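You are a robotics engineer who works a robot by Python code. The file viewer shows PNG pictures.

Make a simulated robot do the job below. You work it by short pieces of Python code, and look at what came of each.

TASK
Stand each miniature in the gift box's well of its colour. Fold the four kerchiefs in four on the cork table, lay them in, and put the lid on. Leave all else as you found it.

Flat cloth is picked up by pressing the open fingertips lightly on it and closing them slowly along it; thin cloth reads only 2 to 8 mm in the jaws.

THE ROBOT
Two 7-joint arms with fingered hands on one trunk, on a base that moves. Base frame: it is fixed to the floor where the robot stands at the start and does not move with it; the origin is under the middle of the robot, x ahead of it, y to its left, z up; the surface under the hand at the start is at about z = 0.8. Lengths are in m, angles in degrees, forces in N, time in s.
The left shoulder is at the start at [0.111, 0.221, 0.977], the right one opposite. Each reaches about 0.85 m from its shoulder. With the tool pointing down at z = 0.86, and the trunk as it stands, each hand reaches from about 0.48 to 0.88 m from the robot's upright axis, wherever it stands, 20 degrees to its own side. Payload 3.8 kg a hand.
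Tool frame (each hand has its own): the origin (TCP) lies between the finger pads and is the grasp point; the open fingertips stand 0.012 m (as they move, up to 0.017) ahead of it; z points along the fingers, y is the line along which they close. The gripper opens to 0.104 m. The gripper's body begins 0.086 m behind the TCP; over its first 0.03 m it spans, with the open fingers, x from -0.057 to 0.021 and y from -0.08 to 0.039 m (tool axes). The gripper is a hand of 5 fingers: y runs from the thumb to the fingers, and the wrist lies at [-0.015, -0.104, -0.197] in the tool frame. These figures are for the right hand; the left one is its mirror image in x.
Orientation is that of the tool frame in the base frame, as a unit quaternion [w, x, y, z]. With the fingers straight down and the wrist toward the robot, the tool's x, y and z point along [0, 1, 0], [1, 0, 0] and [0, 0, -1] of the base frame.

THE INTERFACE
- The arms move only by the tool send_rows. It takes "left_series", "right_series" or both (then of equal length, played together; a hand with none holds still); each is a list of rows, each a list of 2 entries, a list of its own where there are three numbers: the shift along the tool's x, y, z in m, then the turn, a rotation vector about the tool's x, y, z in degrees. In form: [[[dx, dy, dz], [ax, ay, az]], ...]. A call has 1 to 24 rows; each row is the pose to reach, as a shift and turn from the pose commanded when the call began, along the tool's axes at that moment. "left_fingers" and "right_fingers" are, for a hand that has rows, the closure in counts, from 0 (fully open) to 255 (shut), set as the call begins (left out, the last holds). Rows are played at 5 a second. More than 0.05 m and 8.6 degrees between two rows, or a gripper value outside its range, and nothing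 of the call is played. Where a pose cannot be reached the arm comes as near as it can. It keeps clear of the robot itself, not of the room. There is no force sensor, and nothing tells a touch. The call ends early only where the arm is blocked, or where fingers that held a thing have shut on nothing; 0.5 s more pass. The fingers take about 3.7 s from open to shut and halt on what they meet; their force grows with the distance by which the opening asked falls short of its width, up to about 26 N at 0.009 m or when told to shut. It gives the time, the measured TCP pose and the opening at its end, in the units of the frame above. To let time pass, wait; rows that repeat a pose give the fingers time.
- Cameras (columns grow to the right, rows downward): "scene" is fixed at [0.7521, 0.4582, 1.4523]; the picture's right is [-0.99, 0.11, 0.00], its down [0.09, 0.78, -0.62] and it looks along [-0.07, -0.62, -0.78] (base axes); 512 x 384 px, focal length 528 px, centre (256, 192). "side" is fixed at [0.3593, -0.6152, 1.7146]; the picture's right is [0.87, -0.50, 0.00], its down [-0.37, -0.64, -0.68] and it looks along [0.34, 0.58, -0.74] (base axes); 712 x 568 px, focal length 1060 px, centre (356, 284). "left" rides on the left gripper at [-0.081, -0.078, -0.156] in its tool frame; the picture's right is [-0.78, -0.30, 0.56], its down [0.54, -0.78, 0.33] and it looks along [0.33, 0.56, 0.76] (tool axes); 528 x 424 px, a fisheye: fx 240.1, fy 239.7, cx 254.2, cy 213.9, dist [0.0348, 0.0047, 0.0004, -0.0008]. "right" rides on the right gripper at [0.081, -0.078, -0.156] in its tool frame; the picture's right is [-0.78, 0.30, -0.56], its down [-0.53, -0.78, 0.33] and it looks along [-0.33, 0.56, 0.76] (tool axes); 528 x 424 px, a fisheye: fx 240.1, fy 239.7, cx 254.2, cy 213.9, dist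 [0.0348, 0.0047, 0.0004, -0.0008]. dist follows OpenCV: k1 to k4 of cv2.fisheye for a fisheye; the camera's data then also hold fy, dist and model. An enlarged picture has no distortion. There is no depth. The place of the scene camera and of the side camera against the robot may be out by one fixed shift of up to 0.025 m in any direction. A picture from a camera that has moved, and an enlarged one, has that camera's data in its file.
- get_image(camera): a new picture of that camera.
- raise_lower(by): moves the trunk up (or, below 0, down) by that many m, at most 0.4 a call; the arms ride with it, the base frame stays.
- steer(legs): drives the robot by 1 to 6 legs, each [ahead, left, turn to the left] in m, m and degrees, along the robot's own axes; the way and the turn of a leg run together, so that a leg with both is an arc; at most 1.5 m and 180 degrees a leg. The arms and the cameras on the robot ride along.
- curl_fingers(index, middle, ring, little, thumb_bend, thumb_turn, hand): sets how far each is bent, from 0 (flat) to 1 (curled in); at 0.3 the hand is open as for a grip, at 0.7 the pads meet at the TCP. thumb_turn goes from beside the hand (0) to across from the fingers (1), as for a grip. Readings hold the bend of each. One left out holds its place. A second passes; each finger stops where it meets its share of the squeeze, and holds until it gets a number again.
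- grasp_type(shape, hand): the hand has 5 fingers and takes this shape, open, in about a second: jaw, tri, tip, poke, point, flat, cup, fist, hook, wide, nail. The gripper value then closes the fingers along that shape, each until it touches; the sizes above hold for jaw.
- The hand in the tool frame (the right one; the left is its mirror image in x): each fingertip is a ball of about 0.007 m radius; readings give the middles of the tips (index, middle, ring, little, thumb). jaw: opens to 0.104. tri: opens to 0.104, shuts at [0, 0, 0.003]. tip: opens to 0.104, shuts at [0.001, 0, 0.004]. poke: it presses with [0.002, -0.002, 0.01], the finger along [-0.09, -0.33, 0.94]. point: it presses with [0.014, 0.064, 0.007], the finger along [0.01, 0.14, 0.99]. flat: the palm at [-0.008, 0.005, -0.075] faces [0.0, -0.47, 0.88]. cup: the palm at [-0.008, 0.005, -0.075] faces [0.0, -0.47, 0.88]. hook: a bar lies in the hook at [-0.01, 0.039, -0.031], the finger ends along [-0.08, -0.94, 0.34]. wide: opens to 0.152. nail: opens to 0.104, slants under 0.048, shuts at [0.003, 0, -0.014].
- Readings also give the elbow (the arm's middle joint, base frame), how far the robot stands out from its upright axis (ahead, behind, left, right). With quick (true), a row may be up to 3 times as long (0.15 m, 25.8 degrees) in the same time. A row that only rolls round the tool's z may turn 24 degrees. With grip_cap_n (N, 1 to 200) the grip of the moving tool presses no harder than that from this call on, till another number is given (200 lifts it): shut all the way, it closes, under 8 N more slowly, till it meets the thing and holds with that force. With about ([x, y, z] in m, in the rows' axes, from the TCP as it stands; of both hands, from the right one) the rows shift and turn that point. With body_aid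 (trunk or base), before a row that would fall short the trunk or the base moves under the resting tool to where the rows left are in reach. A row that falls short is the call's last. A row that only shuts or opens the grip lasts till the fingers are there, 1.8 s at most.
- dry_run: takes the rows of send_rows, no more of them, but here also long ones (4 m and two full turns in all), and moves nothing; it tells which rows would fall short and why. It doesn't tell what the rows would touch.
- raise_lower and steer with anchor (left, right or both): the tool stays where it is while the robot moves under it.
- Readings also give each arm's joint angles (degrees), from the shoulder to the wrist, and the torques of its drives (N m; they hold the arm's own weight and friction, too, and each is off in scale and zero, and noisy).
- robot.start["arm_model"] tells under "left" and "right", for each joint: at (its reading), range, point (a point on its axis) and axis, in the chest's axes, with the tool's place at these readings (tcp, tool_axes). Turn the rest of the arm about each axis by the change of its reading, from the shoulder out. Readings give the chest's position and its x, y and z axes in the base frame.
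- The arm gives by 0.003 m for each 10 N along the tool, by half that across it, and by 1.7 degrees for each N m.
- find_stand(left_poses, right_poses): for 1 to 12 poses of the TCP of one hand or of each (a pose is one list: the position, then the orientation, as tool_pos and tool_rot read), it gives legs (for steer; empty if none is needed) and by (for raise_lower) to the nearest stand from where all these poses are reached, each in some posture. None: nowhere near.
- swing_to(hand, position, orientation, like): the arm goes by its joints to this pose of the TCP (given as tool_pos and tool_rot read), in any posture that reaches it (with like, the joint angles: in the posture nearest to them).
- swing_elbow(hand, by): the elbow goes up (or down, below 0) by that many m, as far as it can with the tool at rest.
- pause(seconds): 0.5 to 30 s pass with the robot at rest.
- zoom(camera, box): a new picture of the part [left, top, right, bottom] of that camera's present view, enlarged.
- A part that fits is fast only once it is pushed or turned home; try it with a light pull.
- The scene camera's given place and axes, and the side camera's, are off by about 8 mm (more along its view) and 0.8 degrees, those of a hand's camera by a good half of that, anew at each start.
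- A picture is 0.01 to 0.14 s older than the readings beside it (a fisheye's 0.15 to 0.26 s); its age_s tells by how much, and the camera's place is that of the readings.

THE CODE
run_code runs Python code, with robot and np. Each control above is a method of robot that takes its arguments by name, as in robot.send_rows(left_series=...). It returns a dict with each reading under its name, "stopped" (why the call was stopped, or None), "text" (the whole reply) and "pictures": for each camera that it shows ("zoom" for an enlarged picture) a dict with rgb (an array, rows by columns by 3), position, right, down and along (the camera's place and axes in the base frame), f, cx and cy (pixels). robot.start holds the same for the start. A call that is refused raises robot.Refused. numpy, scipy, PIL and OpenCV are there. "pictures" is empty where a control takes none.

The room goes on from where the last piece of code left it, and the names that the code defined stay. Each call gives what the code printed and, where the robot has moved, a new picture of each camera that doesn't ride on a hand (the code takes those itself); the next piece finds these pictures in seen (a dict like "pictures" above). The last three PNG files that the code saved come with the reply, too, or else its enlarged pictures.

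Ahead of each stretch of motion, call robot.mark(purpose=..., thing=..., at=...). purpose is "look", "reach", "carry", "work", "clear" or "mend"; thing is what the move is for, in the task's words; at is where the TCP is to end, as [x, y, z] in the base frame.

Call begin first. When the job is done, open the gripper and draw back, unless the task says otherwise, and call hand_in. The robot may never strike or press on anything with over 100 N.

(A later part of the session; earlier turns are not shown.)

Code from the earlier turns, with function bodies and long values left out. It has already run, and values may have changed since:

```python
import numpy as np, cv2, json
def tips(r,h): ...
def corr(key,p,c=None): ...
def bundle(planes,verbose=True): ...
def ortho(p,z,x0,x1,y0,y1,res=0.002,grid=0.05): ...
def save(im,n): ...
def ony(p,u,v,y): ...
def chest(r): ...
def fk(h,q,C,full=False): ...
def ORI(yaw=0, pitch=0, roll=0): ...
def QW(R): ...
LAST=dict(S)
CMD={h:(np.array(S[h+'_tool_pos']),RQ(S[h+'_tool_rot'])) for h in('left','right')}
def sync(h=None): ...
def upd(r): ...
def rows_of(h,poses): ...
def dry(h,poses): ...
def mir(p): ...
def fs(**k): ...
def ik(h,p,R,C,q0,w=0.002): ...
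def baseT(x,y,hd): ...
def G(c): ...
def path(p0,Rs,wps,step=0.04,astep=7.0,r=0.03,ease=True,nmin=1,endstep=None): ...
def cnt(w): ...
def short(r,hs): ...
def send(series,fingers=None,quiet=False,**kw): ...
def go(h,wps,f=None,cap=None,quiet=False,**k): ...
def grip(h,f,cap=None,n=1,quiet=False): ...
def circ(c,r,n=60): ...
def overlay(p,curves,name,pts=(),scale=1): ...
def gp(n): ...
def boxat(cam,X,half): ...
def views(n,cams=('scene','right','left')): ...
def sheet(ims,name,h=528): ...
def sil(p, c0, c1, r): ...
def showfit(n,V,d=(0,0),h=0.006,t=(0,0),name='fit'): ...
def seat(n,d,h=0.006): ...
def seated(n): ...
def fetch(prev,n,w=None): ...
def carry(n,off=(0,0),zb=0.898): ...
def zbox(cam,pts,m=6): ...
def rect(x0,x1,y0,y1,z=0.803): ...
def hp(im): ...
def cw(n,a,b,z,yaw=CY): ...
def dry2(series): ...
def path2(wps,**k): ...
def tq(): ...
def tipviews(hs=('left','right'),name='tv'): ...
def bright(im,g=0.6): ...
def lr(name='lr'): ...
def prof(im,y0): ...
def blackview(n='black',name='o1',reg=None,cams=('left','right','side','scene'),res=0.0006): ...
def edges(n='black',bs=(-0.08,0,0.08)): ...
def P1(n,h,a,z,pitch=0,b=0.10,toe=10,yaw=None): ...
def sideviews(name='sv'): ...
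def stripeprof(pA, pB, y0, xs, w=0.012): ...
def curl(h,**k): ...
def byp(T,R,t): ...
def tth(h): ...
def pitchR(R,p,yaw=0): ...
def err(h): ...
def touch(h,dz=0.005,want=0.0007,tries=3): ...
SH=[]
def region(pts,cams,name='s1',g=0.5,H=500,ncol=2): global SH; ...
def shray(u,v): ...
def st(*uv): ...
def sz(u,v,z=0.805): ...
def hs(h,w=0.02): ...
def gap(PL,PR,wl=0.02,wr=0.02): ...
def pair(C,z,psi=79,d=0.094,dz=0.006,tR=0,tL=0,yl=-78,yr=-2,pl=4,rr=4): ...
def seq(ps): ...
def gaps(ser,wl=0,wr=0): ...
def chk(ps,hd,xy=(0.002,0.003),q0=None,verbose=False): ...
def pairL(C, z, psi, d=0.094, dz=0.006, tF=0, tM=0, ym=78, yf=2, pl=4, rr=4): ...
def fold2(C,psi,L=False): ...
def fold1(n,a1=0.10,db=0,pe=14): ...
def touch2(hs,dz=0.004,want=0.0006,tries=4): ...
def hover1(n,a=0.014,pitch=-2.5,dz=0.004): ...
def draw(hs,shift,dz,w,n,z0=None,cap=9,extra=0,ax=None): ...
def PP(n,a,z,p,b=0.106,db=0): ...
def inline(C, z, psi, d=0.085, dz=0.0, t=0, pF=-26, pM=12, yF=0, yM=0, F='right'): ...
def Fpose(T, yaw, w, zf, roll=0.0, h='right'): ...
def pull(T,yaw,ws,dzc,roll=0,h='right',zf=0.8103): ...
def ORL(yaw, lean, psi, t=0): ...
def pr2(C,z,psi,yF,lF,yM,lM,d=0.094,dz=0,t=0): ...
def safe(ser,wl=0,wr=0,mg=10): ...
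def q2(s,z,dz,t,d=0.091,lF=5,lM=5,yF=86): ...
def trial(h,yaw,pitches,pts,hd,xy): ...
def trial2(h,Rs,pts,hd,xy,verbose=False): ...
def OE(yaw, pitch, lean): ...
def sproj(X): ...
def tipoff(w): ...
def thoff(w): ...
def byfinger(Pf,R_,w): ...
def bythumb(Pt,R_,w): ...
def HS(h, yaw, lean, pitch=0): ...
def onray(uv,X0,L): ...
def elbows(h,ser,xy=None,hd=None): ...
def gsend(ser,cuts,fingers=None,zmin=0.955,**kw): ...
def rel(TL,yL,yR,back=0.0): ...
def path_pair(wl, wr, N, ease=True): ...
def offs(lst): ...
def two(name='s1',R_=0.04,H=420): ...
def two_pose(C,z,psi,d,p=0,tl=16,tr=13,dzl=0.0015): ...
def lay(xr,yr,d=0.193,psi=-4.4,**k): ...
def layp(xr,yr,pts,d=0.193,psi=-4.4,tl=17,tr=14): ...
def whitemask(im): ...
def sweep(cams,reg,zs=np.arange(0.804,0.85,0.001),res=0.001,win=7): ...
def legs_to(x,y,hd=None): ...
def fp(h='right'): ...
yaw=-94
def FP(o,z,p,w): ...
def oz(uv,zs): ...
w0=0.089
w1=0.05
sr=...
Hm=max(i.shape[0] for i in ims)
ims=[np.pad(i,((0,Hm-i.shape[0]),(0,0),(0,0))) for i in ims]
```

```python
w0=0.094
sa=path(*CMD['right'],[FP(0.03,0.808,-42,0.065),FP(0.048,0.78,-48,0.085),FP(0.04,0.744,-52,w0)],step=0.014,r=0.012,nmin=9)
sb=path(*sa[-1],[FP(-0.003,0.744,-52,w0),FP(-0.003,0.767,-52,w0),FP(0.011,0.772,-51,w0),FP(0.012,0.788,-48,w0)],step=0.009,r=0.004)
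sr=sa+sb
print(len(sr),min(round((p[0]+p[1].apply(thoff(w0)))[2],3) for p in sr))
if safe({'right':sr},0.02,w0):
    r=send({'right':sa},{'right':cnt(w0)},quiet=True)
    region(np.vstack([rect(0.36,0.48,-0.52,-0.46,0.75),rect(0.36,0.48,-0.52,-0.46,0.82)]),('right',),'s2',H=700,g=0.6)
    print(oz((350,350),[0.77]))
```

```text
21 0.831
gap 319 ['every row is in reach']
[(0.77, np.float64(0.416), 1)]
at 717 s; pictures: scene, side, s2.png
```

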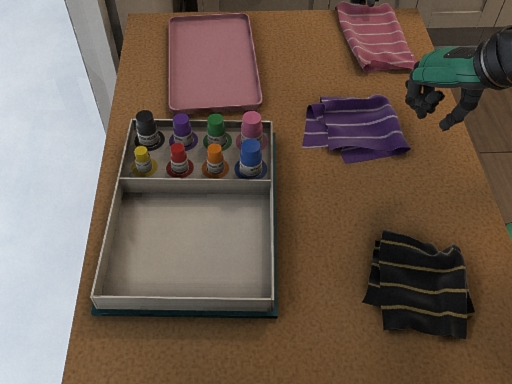

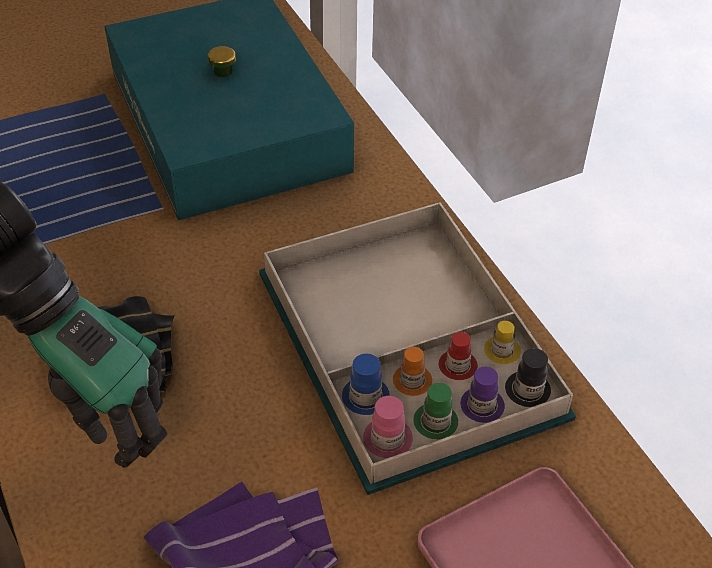

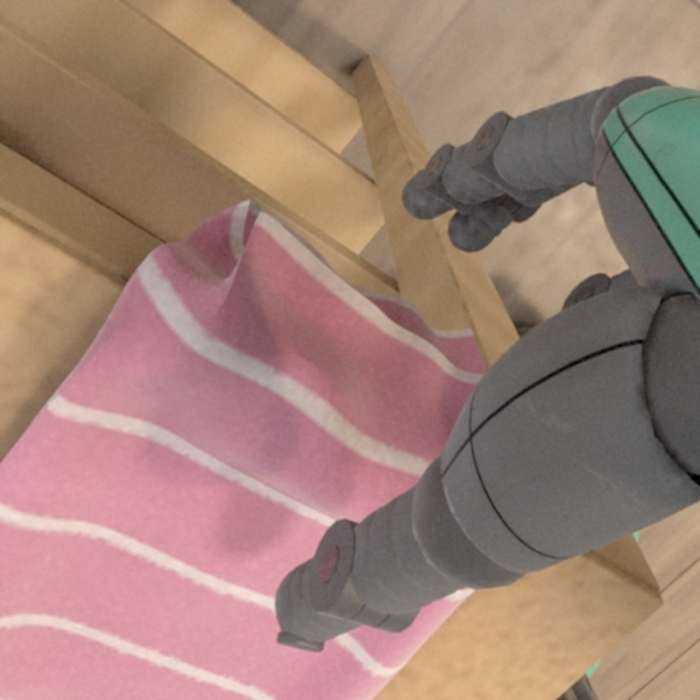

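```python
print('cam',SH[0]['p']['position'],np.round(tips(LAST,'right')[[0,1,4]],4).tolist(),sproj(tips(LAST,'right')[0]))
print('top edge',oz((60,245),[0.804]))
print('band1',oz((60,180),[0.785,0.78,0.775,0.77]),'apron',oz((60,68),[0.74,0.72,0.70,0.68,0.66]))
for uv in ((310,250),(400,303),(440,335),(473,333)): print('bottom',uv,oz(uv,[0.785,0.775,0.765,0.755]))
print('top layer',oz((380,318),[0.805,0.795]))
```

```text
cam [ 0.4823 -0.5649  0.944 ] [[0.417, -0.5157, 0.7448], [0.3986, -0.5139, 0.7441], [0.4129, -0.449, 0.8312]] [('right', [417, 202])]
top edge [(0.804, np.float64(0.49), 4)]
band1 [(0.785, np.float64(0.498), 6), (0.78, np.float64(0.499), 4), (0.775, np.float64(0.499), 1), (0.77, np.float64(0.5), -1)] apron [(0.74, np.float64(0.516), 11), (0.72, np.float64(0.519), 4), (0.7, np.float64(0.522), -3), (0.68, np.float64(0.525), -10), (0.66, np.float64(0.528), -17)]
bottom (310, 250) [(0.785, np.float64(0.444), 24), (0.775, np.float64(0.442), 20), (0.765, np.float64(0.44), 17), (0.755, np.float64(0.437), 13)]
bottom (400, 303) [(0.785, np.float64(0.419), 25), (0.775, np.float64(0.415), 22), (0.765, np.float64(0.411), 18), (0.755, np.float64(0.406), 14)]
bottom (440, 335) [(0.785, np.float64(0.405), 24), (0.775, np.float64(0.4), 21), (0.765, np.float64(0.395), 17), (0.755, np.float64(0.39), 13)]
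bottom (473, 333) [(0.785, np.float64(0.398), 29), (0.775, np.float64(0.393), 26), (0.765, np.float64(0.388), 23), (0.755, np.float64(0.382), 19)]
top layer [(0.805, np.float64(0.428), 27), (0.795, np.float64(0.424), 23)]
at 717 s; pictures: none, as the robot has not moved
```

```python
sb=path(*CMD['right'],[FP(0.033,0.7365,-54,w0),FP(-0.001,0.7365,-54,w0),FP(-0.001,0.762,-54,w0),FP(0.013,0.771,-52,w0),FP(0.0135,0.788,-48,w0)],step=0.009,r=0.004)
print(len(sb),min(round((p[0]+p[1].apply(thoff(w0)))[2],3) for p in sb))
if safe({'right':sb},0.02,w0):
    r=send({'right':sb})
    print(np.round(tips(LAST,'right')[[0,1,4]],4))
    region(np.vstack([rect(0.36,0.48,-0.52,-0.46,0.76),rect(0.36,0.48,-0.52,-0.46,0.84)]),('right','left'),'s1',H=700,g=0.6)
```

```text
12 0.826
gap 323 ['every row is in reach']
t=719.7 stopped=None
 right: pos [0.4119, -0.4568, 0.8312] err_mm [-0.5 -0.4  0.4] rot_err [-0.   0.2 -0.3] open 0.0944 q [108.7, 27.0, -72.1, 52.0, 89.0, -102.3, 90.9] right joints allow a turn about the tool's z of: [20.0, -140.0]
[[ 0.4184 -0.4903  0.7886]
 [ 0.4    -0.4885  0.788 ]
 [ 0.4152 -0.4179  0.8703]]
at 720 s; pictures: scene, side, s1.png
```

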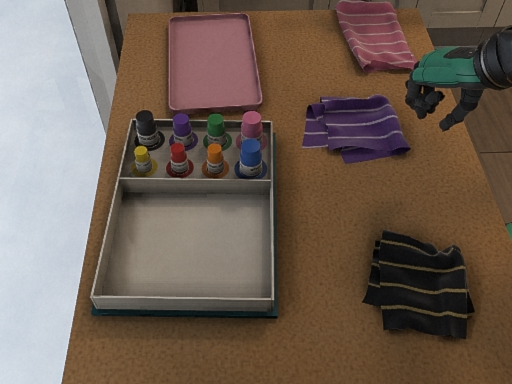

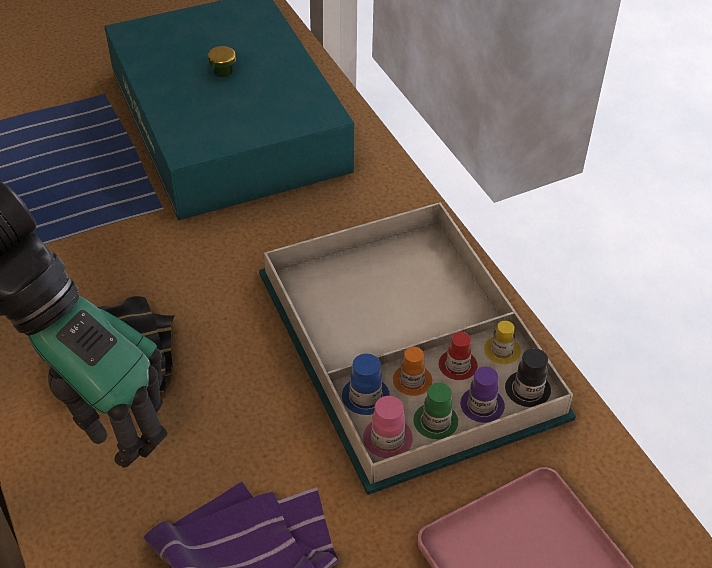

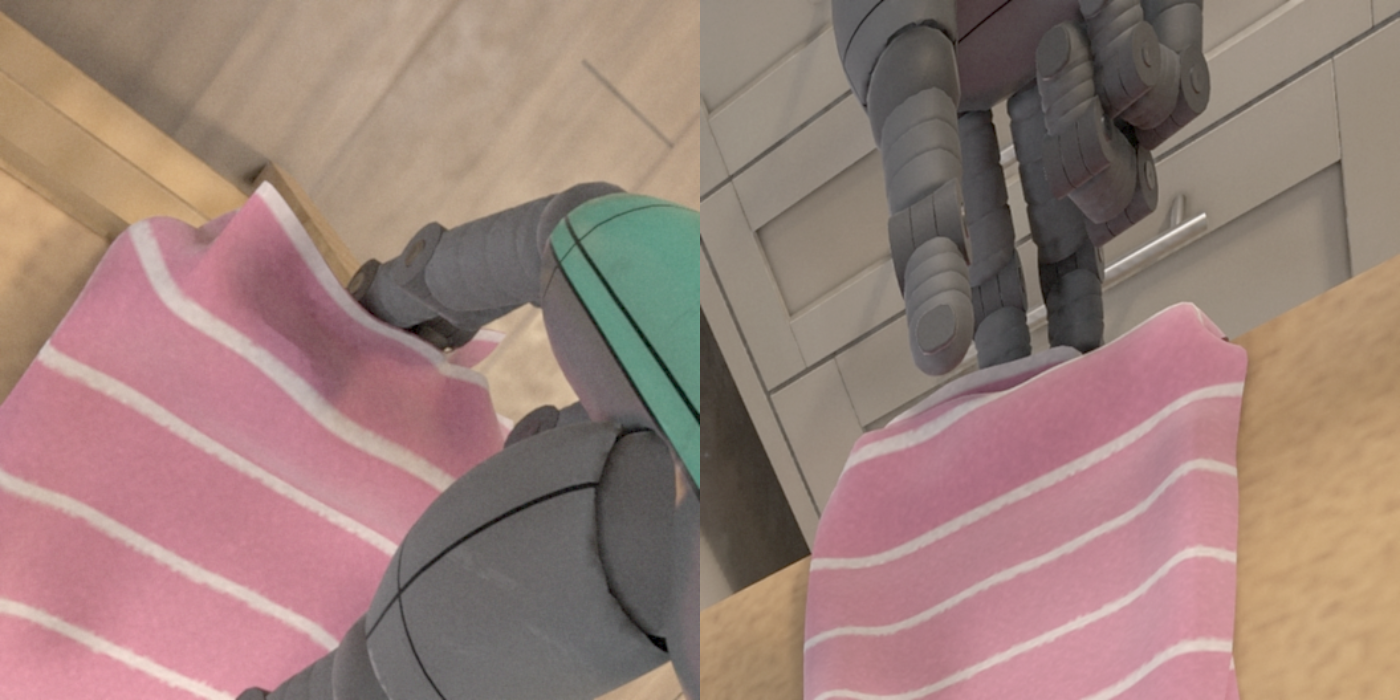

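```python
w1=0.05
sr=[FP(0.013,0.793,-46,0.085),FP(0.012,0.80,-44,0.075),FP(0.011,0.806,-42,0.065),FP(0.010,0.811,-40,0.056),FP(0.008,0.8145,-38,w1),FP(0.007,0.815,-38,w1)]
if safe({'right':sr},0.02,w0):
    r=send({'right':sr},{'right':cnt(w1)},quiet=True)
    print(np.round(tips(LAST,'right')[[0,1,4]],4))
    region(np.vstack([rect(0.36,0.48,-0.52,-0.46,0.78),rect(0.36,0.48,-0.52,-0.46,0.85)]),('right','left'),'s1',H=700,g=0.6)
```

```text
gap 316 ['every row is in reach']
[[ 0.4187 -0.483   0.8144]
 [ 0.401  -0.4819  0.8154]
 [ 0.4137 -0.4324  0.855 ]]
at 721 s; pictures: scene, side, s1.png
```

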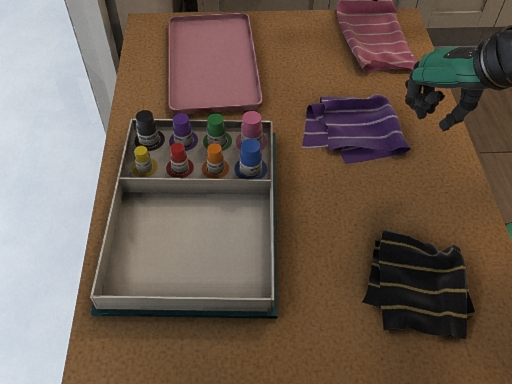

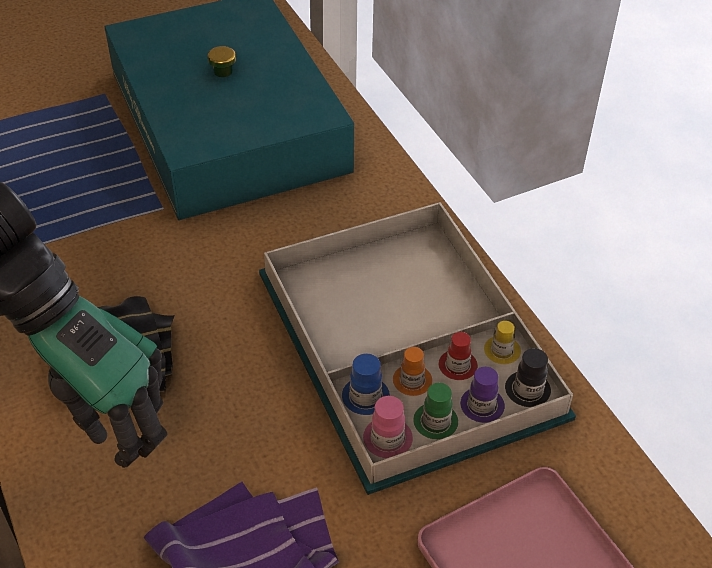

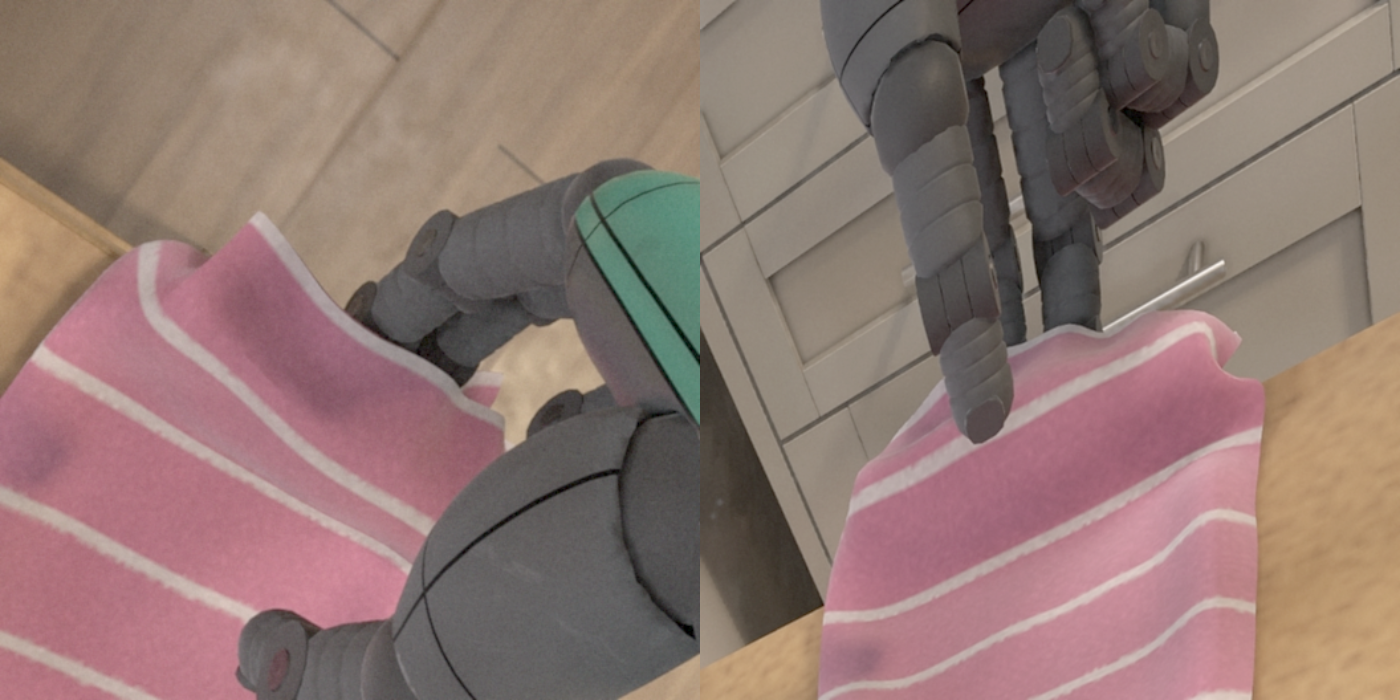

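```python
N=10
sr=[FP(0.007-0.003*t,0.815+0.001*t,-38+8*t,w1+(0.002-w1)*t) for t in np.linspace(0,1,N+1)[1:]];sr+=[sr[-1]]
r=send({'right':sr},{'right':255},quiet=True,grip_cap_n=14)
print(r['stopped'],LAST['right_opening'],np.round(tips(LAST,'right')[[0,1,4]],4).tolist())
robot.mark(purpose='work',thing='pink kerchief',at=[0.412,-0.50,0.88])
sr=path(*CMD['right'],[FP(0.016,0.865,-22,0)],step=0.012)
r=send({'right':sr},quiet=True)
print(r['stopped'],LAST['right_opening'],np.round(tips(LAST,'right')[[0,1,4]],4).tolist())
region(np.vstack([rect(0.35,0.49,-0.52,-0.42,0.8),rect(0.35,0.49,-0.52,-0.42,0.89)]),('right','left','scene'),'s1',H=620,g=0.6)
```

```text
None 0.0 [[0.4169, -0.4759, 0.8184], [0.3956, -0.4734, 0.8168], [0.4066, -0.4646, 0.8235]]
None 0.0 [[0.416, -0.4887, 0.8665], [0.3947, -0.4864, 0.8646], [0.4059, -0.4768, 0.87]]
at 726 s; pictures: scene, side, s1.png
```

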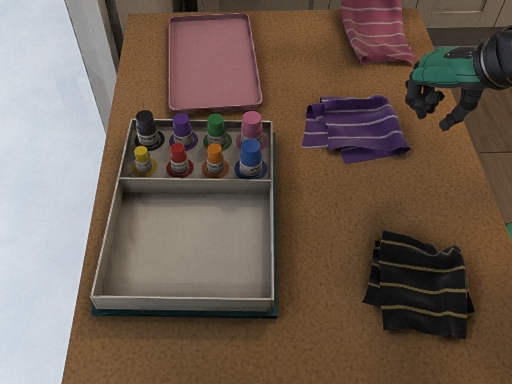

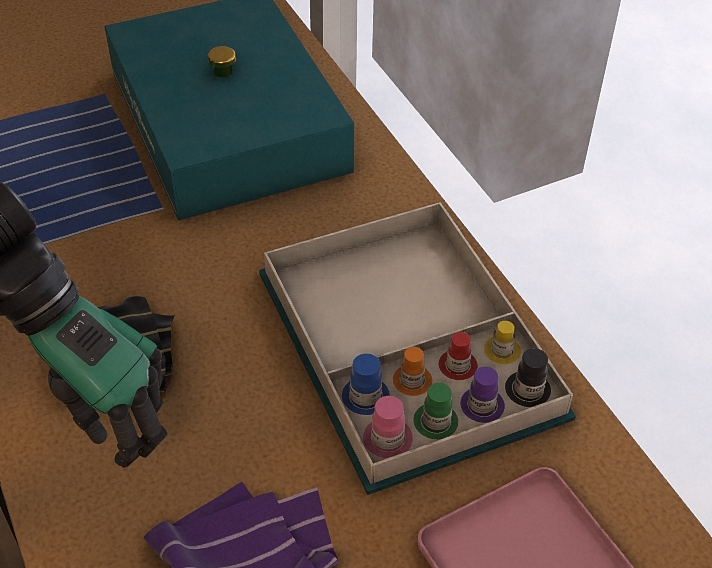

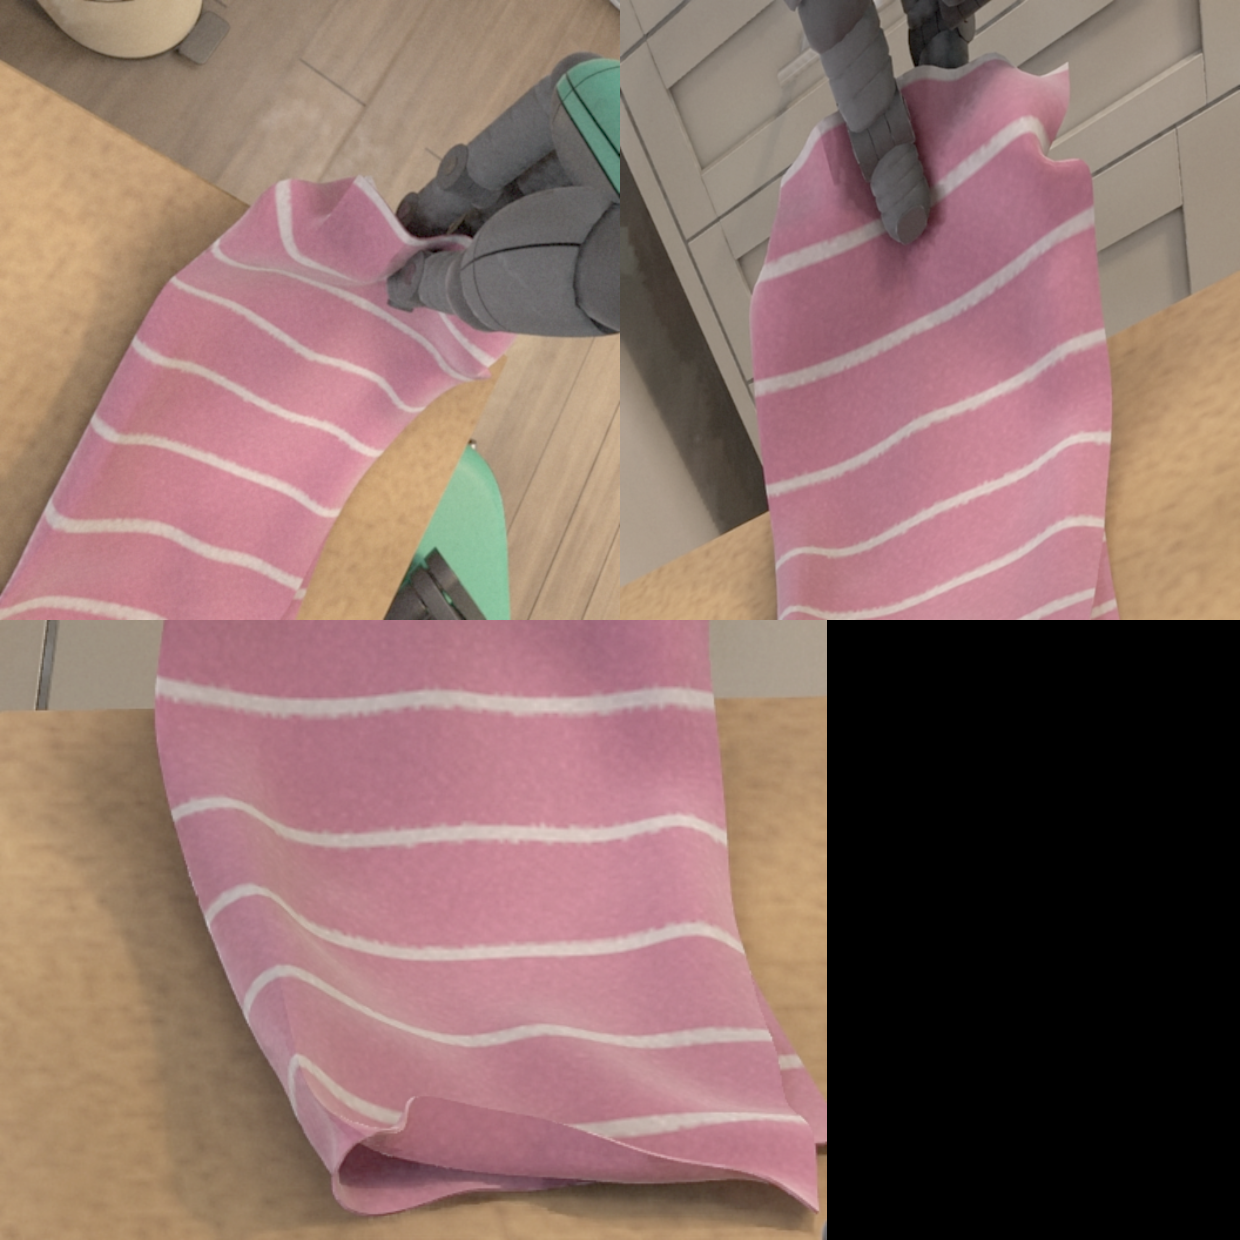

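```python
blackview('pink','o1',reg=(0.31,0.51,-0.52,-0.26),cams=('right','scene'),res=0.0004)
print(np.round(CMD['right'][0],4))
```

```text
[ 0.4102 -0.487   0.8713]
at 726 s; pictures: o1.png
```

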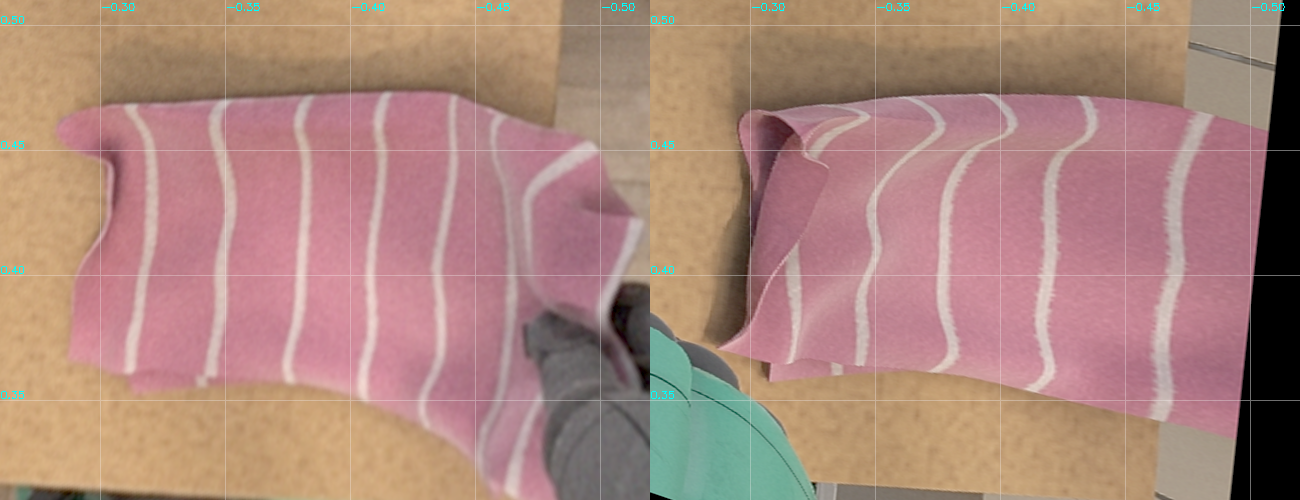

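```python
sr=path(*CMD['right'],[(np.array([0.410,-0.562,0.864]),ORI(yaw,-16,0))],step=0.018)
if safe({'right':sr},0.02,0):
    r=send({'right':sr})
    blackview('pink','o1',reg=(0.31,0.51,-0.58,-0.32),cams=('right','scene'),res=0.0004)
    region(np.vstack([rect(0.35,0.49,-0.58,-0.45,0.79),rect(0.35,0.49,-0.58,-0.45,0.88)]),('right','left'),'s1',H=620,g=0.6)
```

```text
gap 349 ['every row is in reach']
t=727.5 stopped=None
 right: pos [0.4089, -0.5619, 0.8647] err_mm [-1.1  0.1  0.7] rot_err [-0.1  0.1 -0. ] open 0.0 q [118.7, 25.5, -85.2, 50.4, 68.9, -100.4, 86.0] right joints allow a turn about the tool's z of: [20.0, -120.0]
at 728 s; pictures: scene, side, o1.png, s1.png
```

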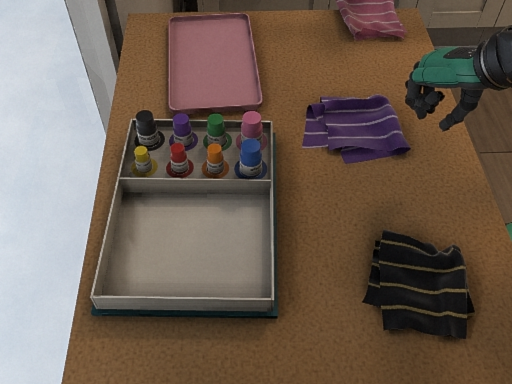

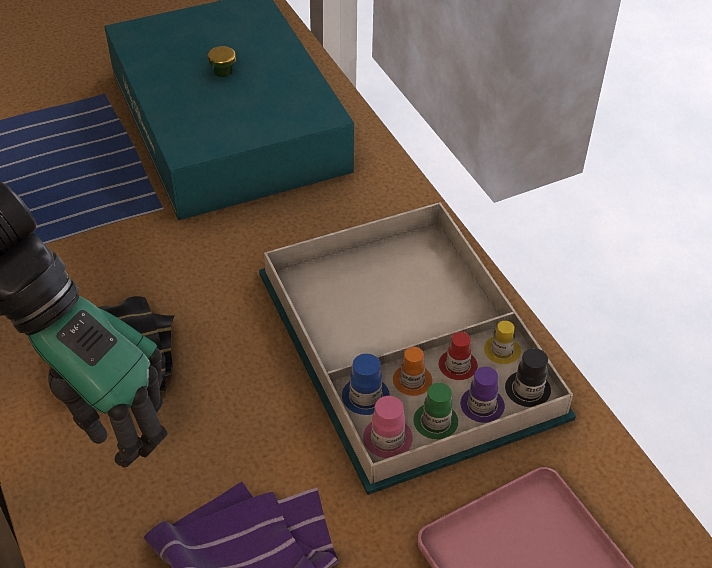

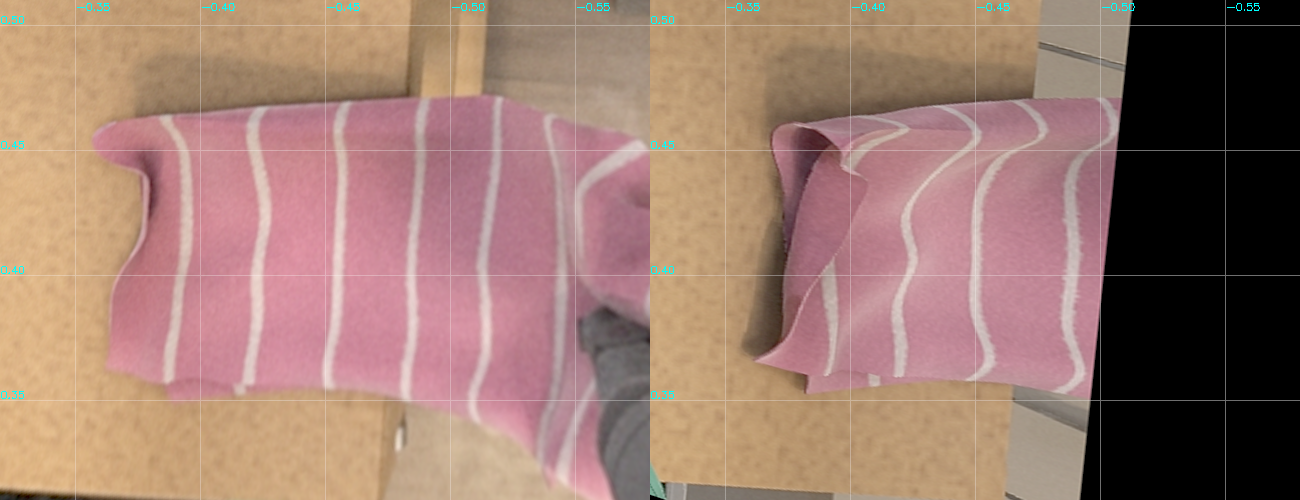

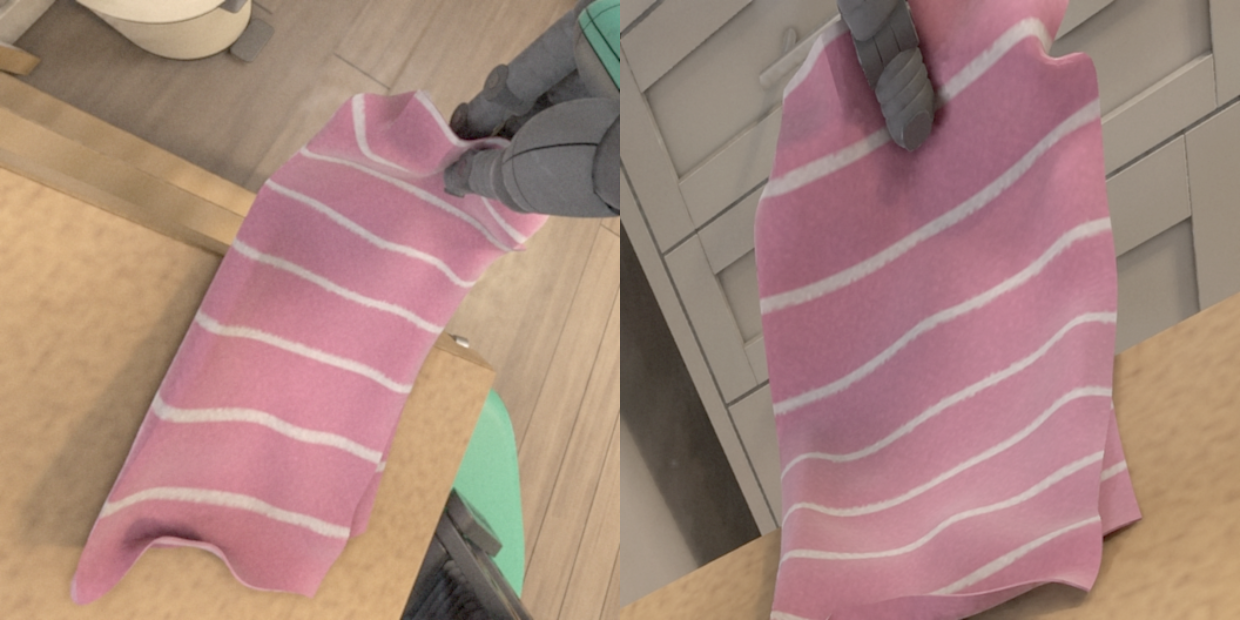

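```python
wp=[(np.array([0.409,-0.535,0.892]),ORI(-93,-6,0)),(np.array([0.407,-0.495,0.902]),ORI(-92,6,0)),(np.array([0.405,-0.455,0.876]),ORI(-91,18,0)),(np.array([0.403,-0.412,0.838]),ORI(-91,27,0))]
sr=path(*CMD['right'],wp,step=0.016,r=0.02)
print(len(sr),elbows('right',sr)[::3])
robot.mark(purpose='work',thing='pink kerchief',at=[0.403,-0.407,0.832])
if safe({'right':sr},0.02,0):
    r=send({'right':sr})
    blackview('pink','o1',reg=(0.31,0.51,-0.55,-0.32),cams=('right','scene'),res=0.0004)
    region(np.vstack([rect(0.34,0.49,-0.51,-0.35,0.79),rect(0.34,0.49,-0.51,-0.35,0.87)]),('right','left','scene'),'s1',H=620,g=0.6)
```

```text
13 [(np.float64(1.023), -100, 0), (np.float64(1.037), -106, 0), (np.float64(1.038), -112, 0), (np.float64(1.045), -113, 0), (np.float64(1.052), -113, 0)]
gap 101 ['every row is in reach']
t=730.6 stopped=None
 right: pos [0.4025, -0.4112, 0.8389] err_mm [-0.5  0.8  0.9] rot_err [ 0.2 -0.  -0.2] open 0.0 q [131.8, 7.9, -118.1, 83.3, 65.6, -110.7, 127.4] right joints allow a turn about the tool's z of: [60.0, -220.0]
at 731 s; pictures: scene, side, o1.png, s1.png
```

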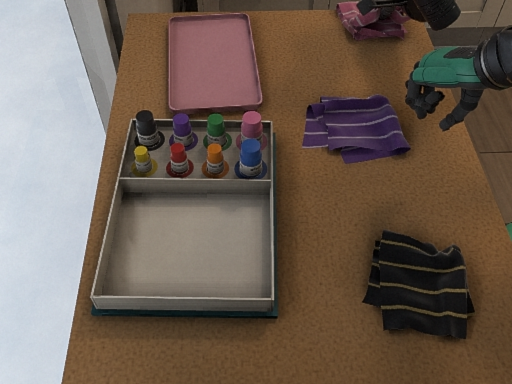

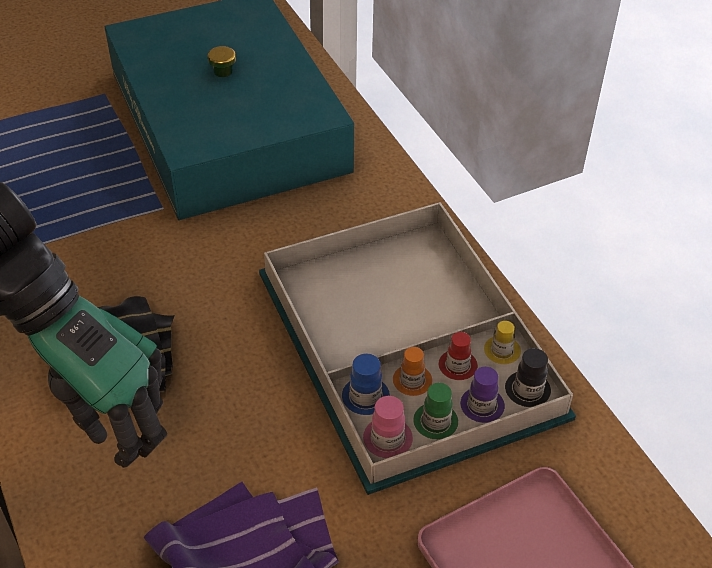

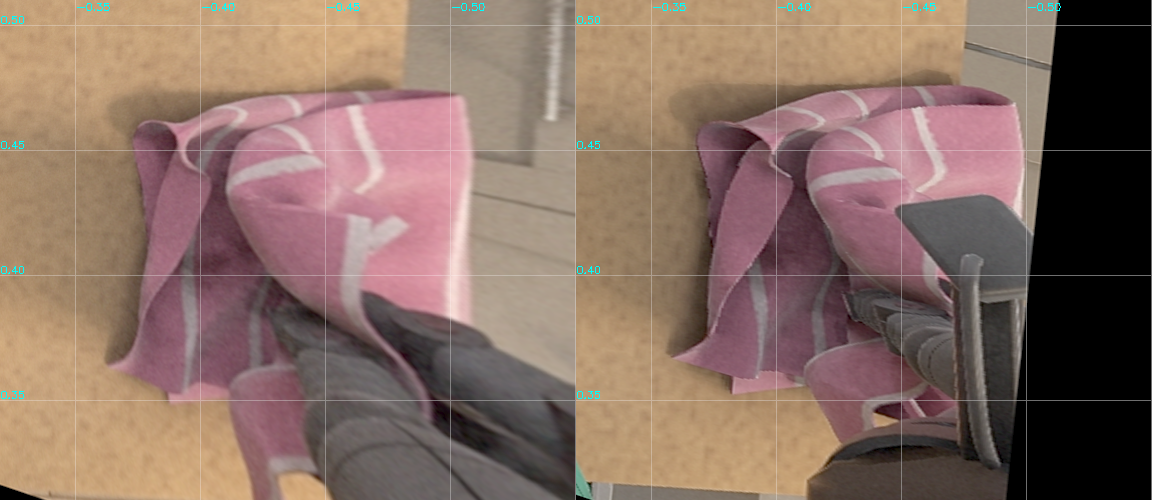

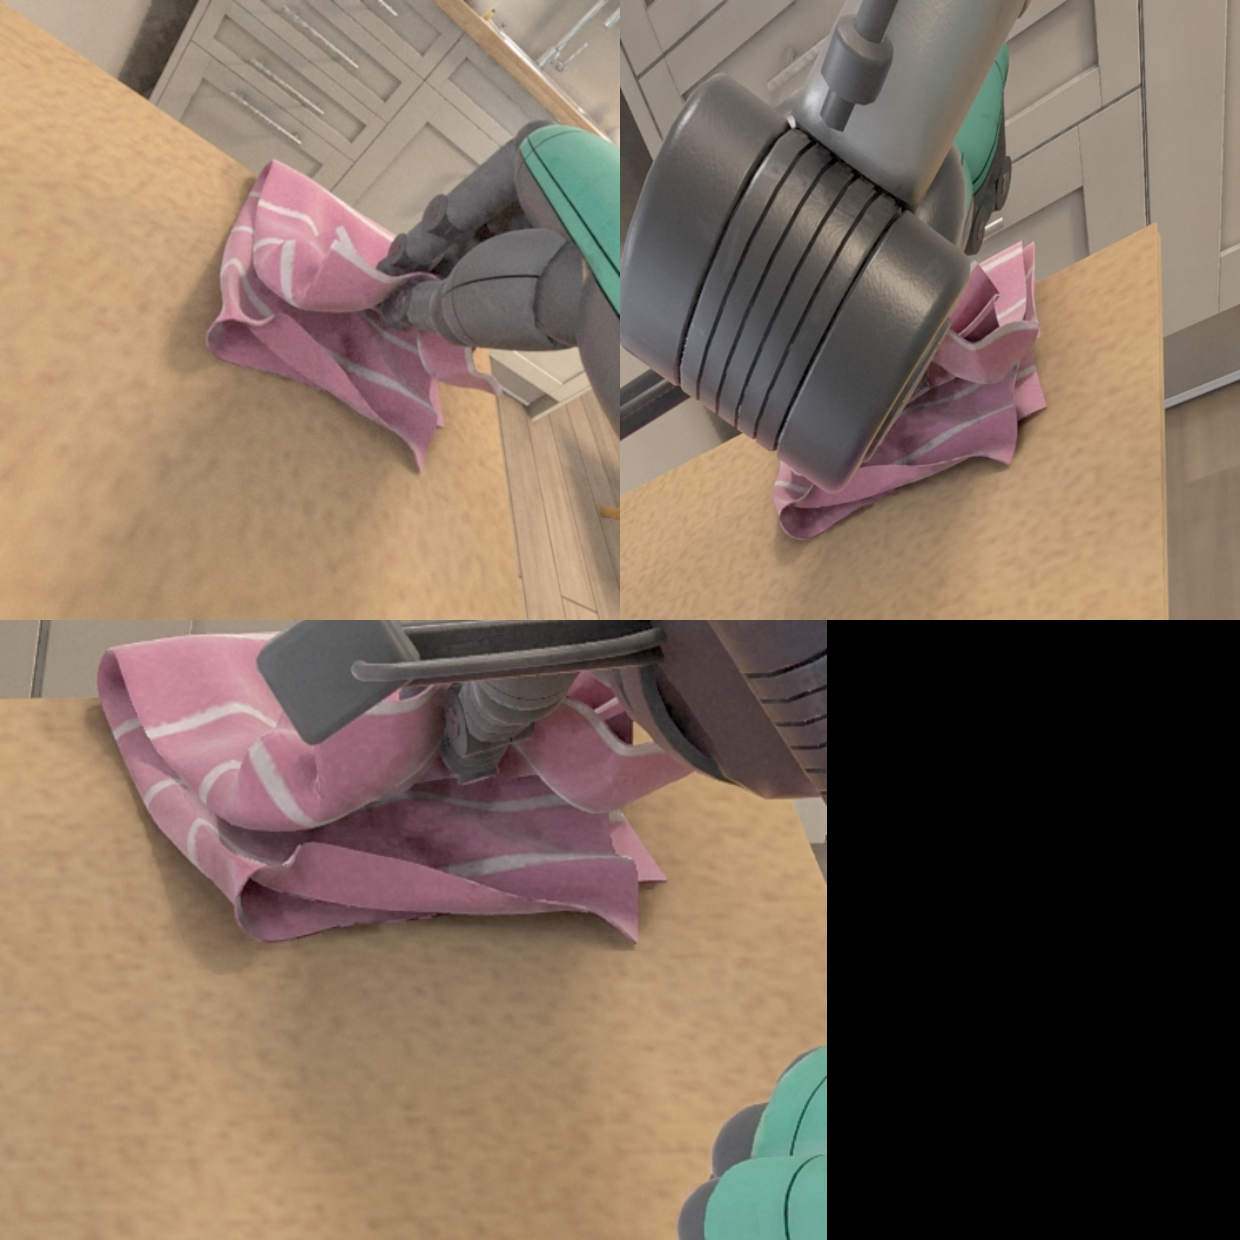

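```python
Rt=CMD['right'][1]
sr=[(np.array([0.402,-0.408,0.8365]),Rt),(np.array([0.402,-0.405,0.835]),Rt)]
send({'right':sr},quiet=True)
sr=[(np.array([0.402,y,z]),Rt) for y,z in ((-0.403,0.836),(-0.399,0.8375),(-0.394,0.839),(-0.386,0.84),(-0.378,0.84),(-0.372,0.84))]
r=send({'right':sr},{'right':cnt(0.014)})
print(np.round(tips(LAST,'right')[[0,1,4]],4).tolist())
region(np.vstack([rect(0.33,0.49,-0.51,-0.34,0.79),rect(0.33,0.49,-0.51,-0.34,0.87)]),('right','left','scene'),'s1',H=620,g=0.6)
```

```text
t=733.1 stopped=None
 right: pos [0.4015, -0.372, 0.8401] err_mm [-0.5  0.   0.1] rot_err [ 0.1 -0.2 -0.1] open 0.0152 q [130.7, 3.9, -115.4, 82.7, 67.0, -114.7, 129.7] right joints allow a turn about the tool's z of: [60.0, -230.0]
[[0.4102, -0.3862, 0.8419], [0.3931, -0.3855, 0.8438], [0.4018, -0.3599, 0.8309]]
at 733 s; pictures: scene, side, s1.png
```

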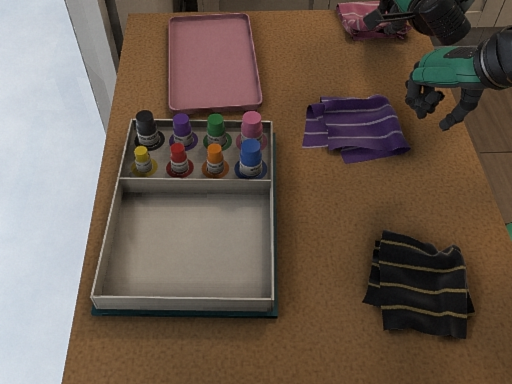

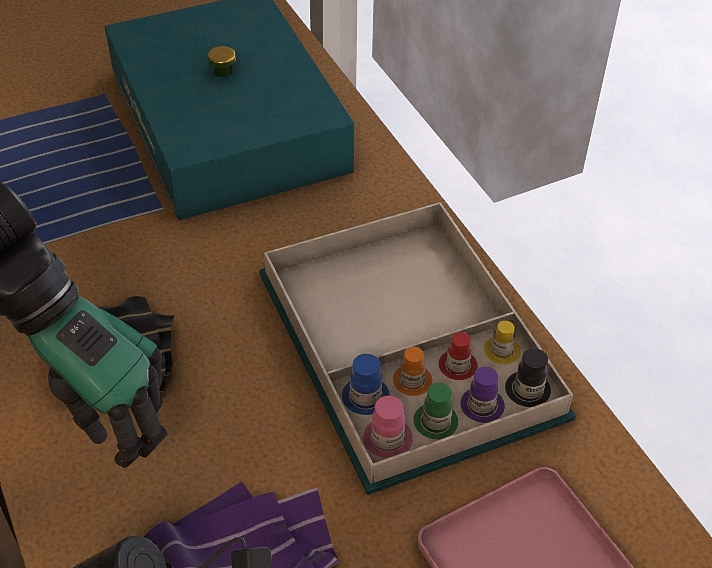

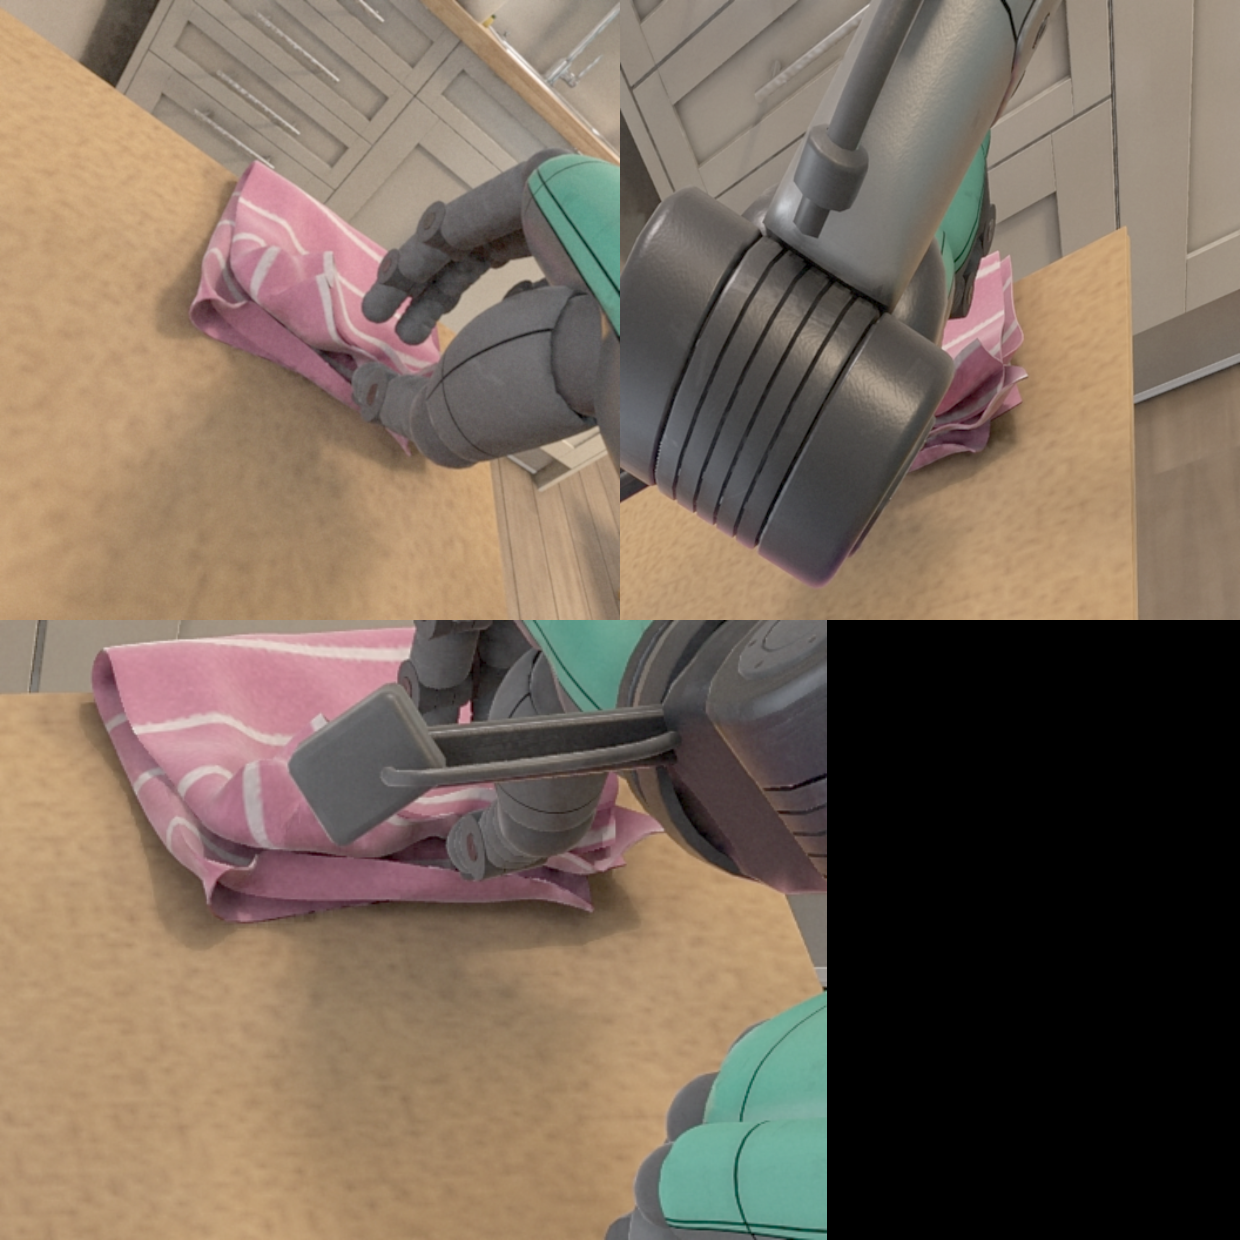

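```python
robot.mark(purpose='clear',thing='pink kerchief',at=[0.42,-0.37,0.90])
sr=path(*CMD['right'],[(np.array([0.404,-0.368,0.862]),ORI(-88,20,0)),(np.array([0.43,-0.40,0.905]),ORI(-60,0,0))],step=0.02)
if safe({'right':sr},0.02,0.015):
    send({'right':sr})
    blackview('pink','o1',reg=(0.31,0.51,-0.54,-0.32),cams=('right','scene'),res=0.0004)
    region(np.vstack([rect(0.33,0.49,-0.51,-0.35,0.8),rect(0.33,0.49,-0.51,-0.35,0.84)]),('right','left','scene'),'s1',H=620,g=0.6)
```

```text
gap 74 ['every row is in reach']
t=735.3 stopped=None
 right: pos [0.4301, -0.4004, 0.9054] err_mm [ 0.1 -0.4  0.4] rot_err [-0.1 -0.  -0.1] open 0.0152 q [136.0, 24.5, -103.5, 85.0, 75.9, -89.0, 89.1] right joints allow a turn about the tool's z of: [70.0, -140.0]
at 735 s; pictures: scene, side, o1.png, s1.png
```

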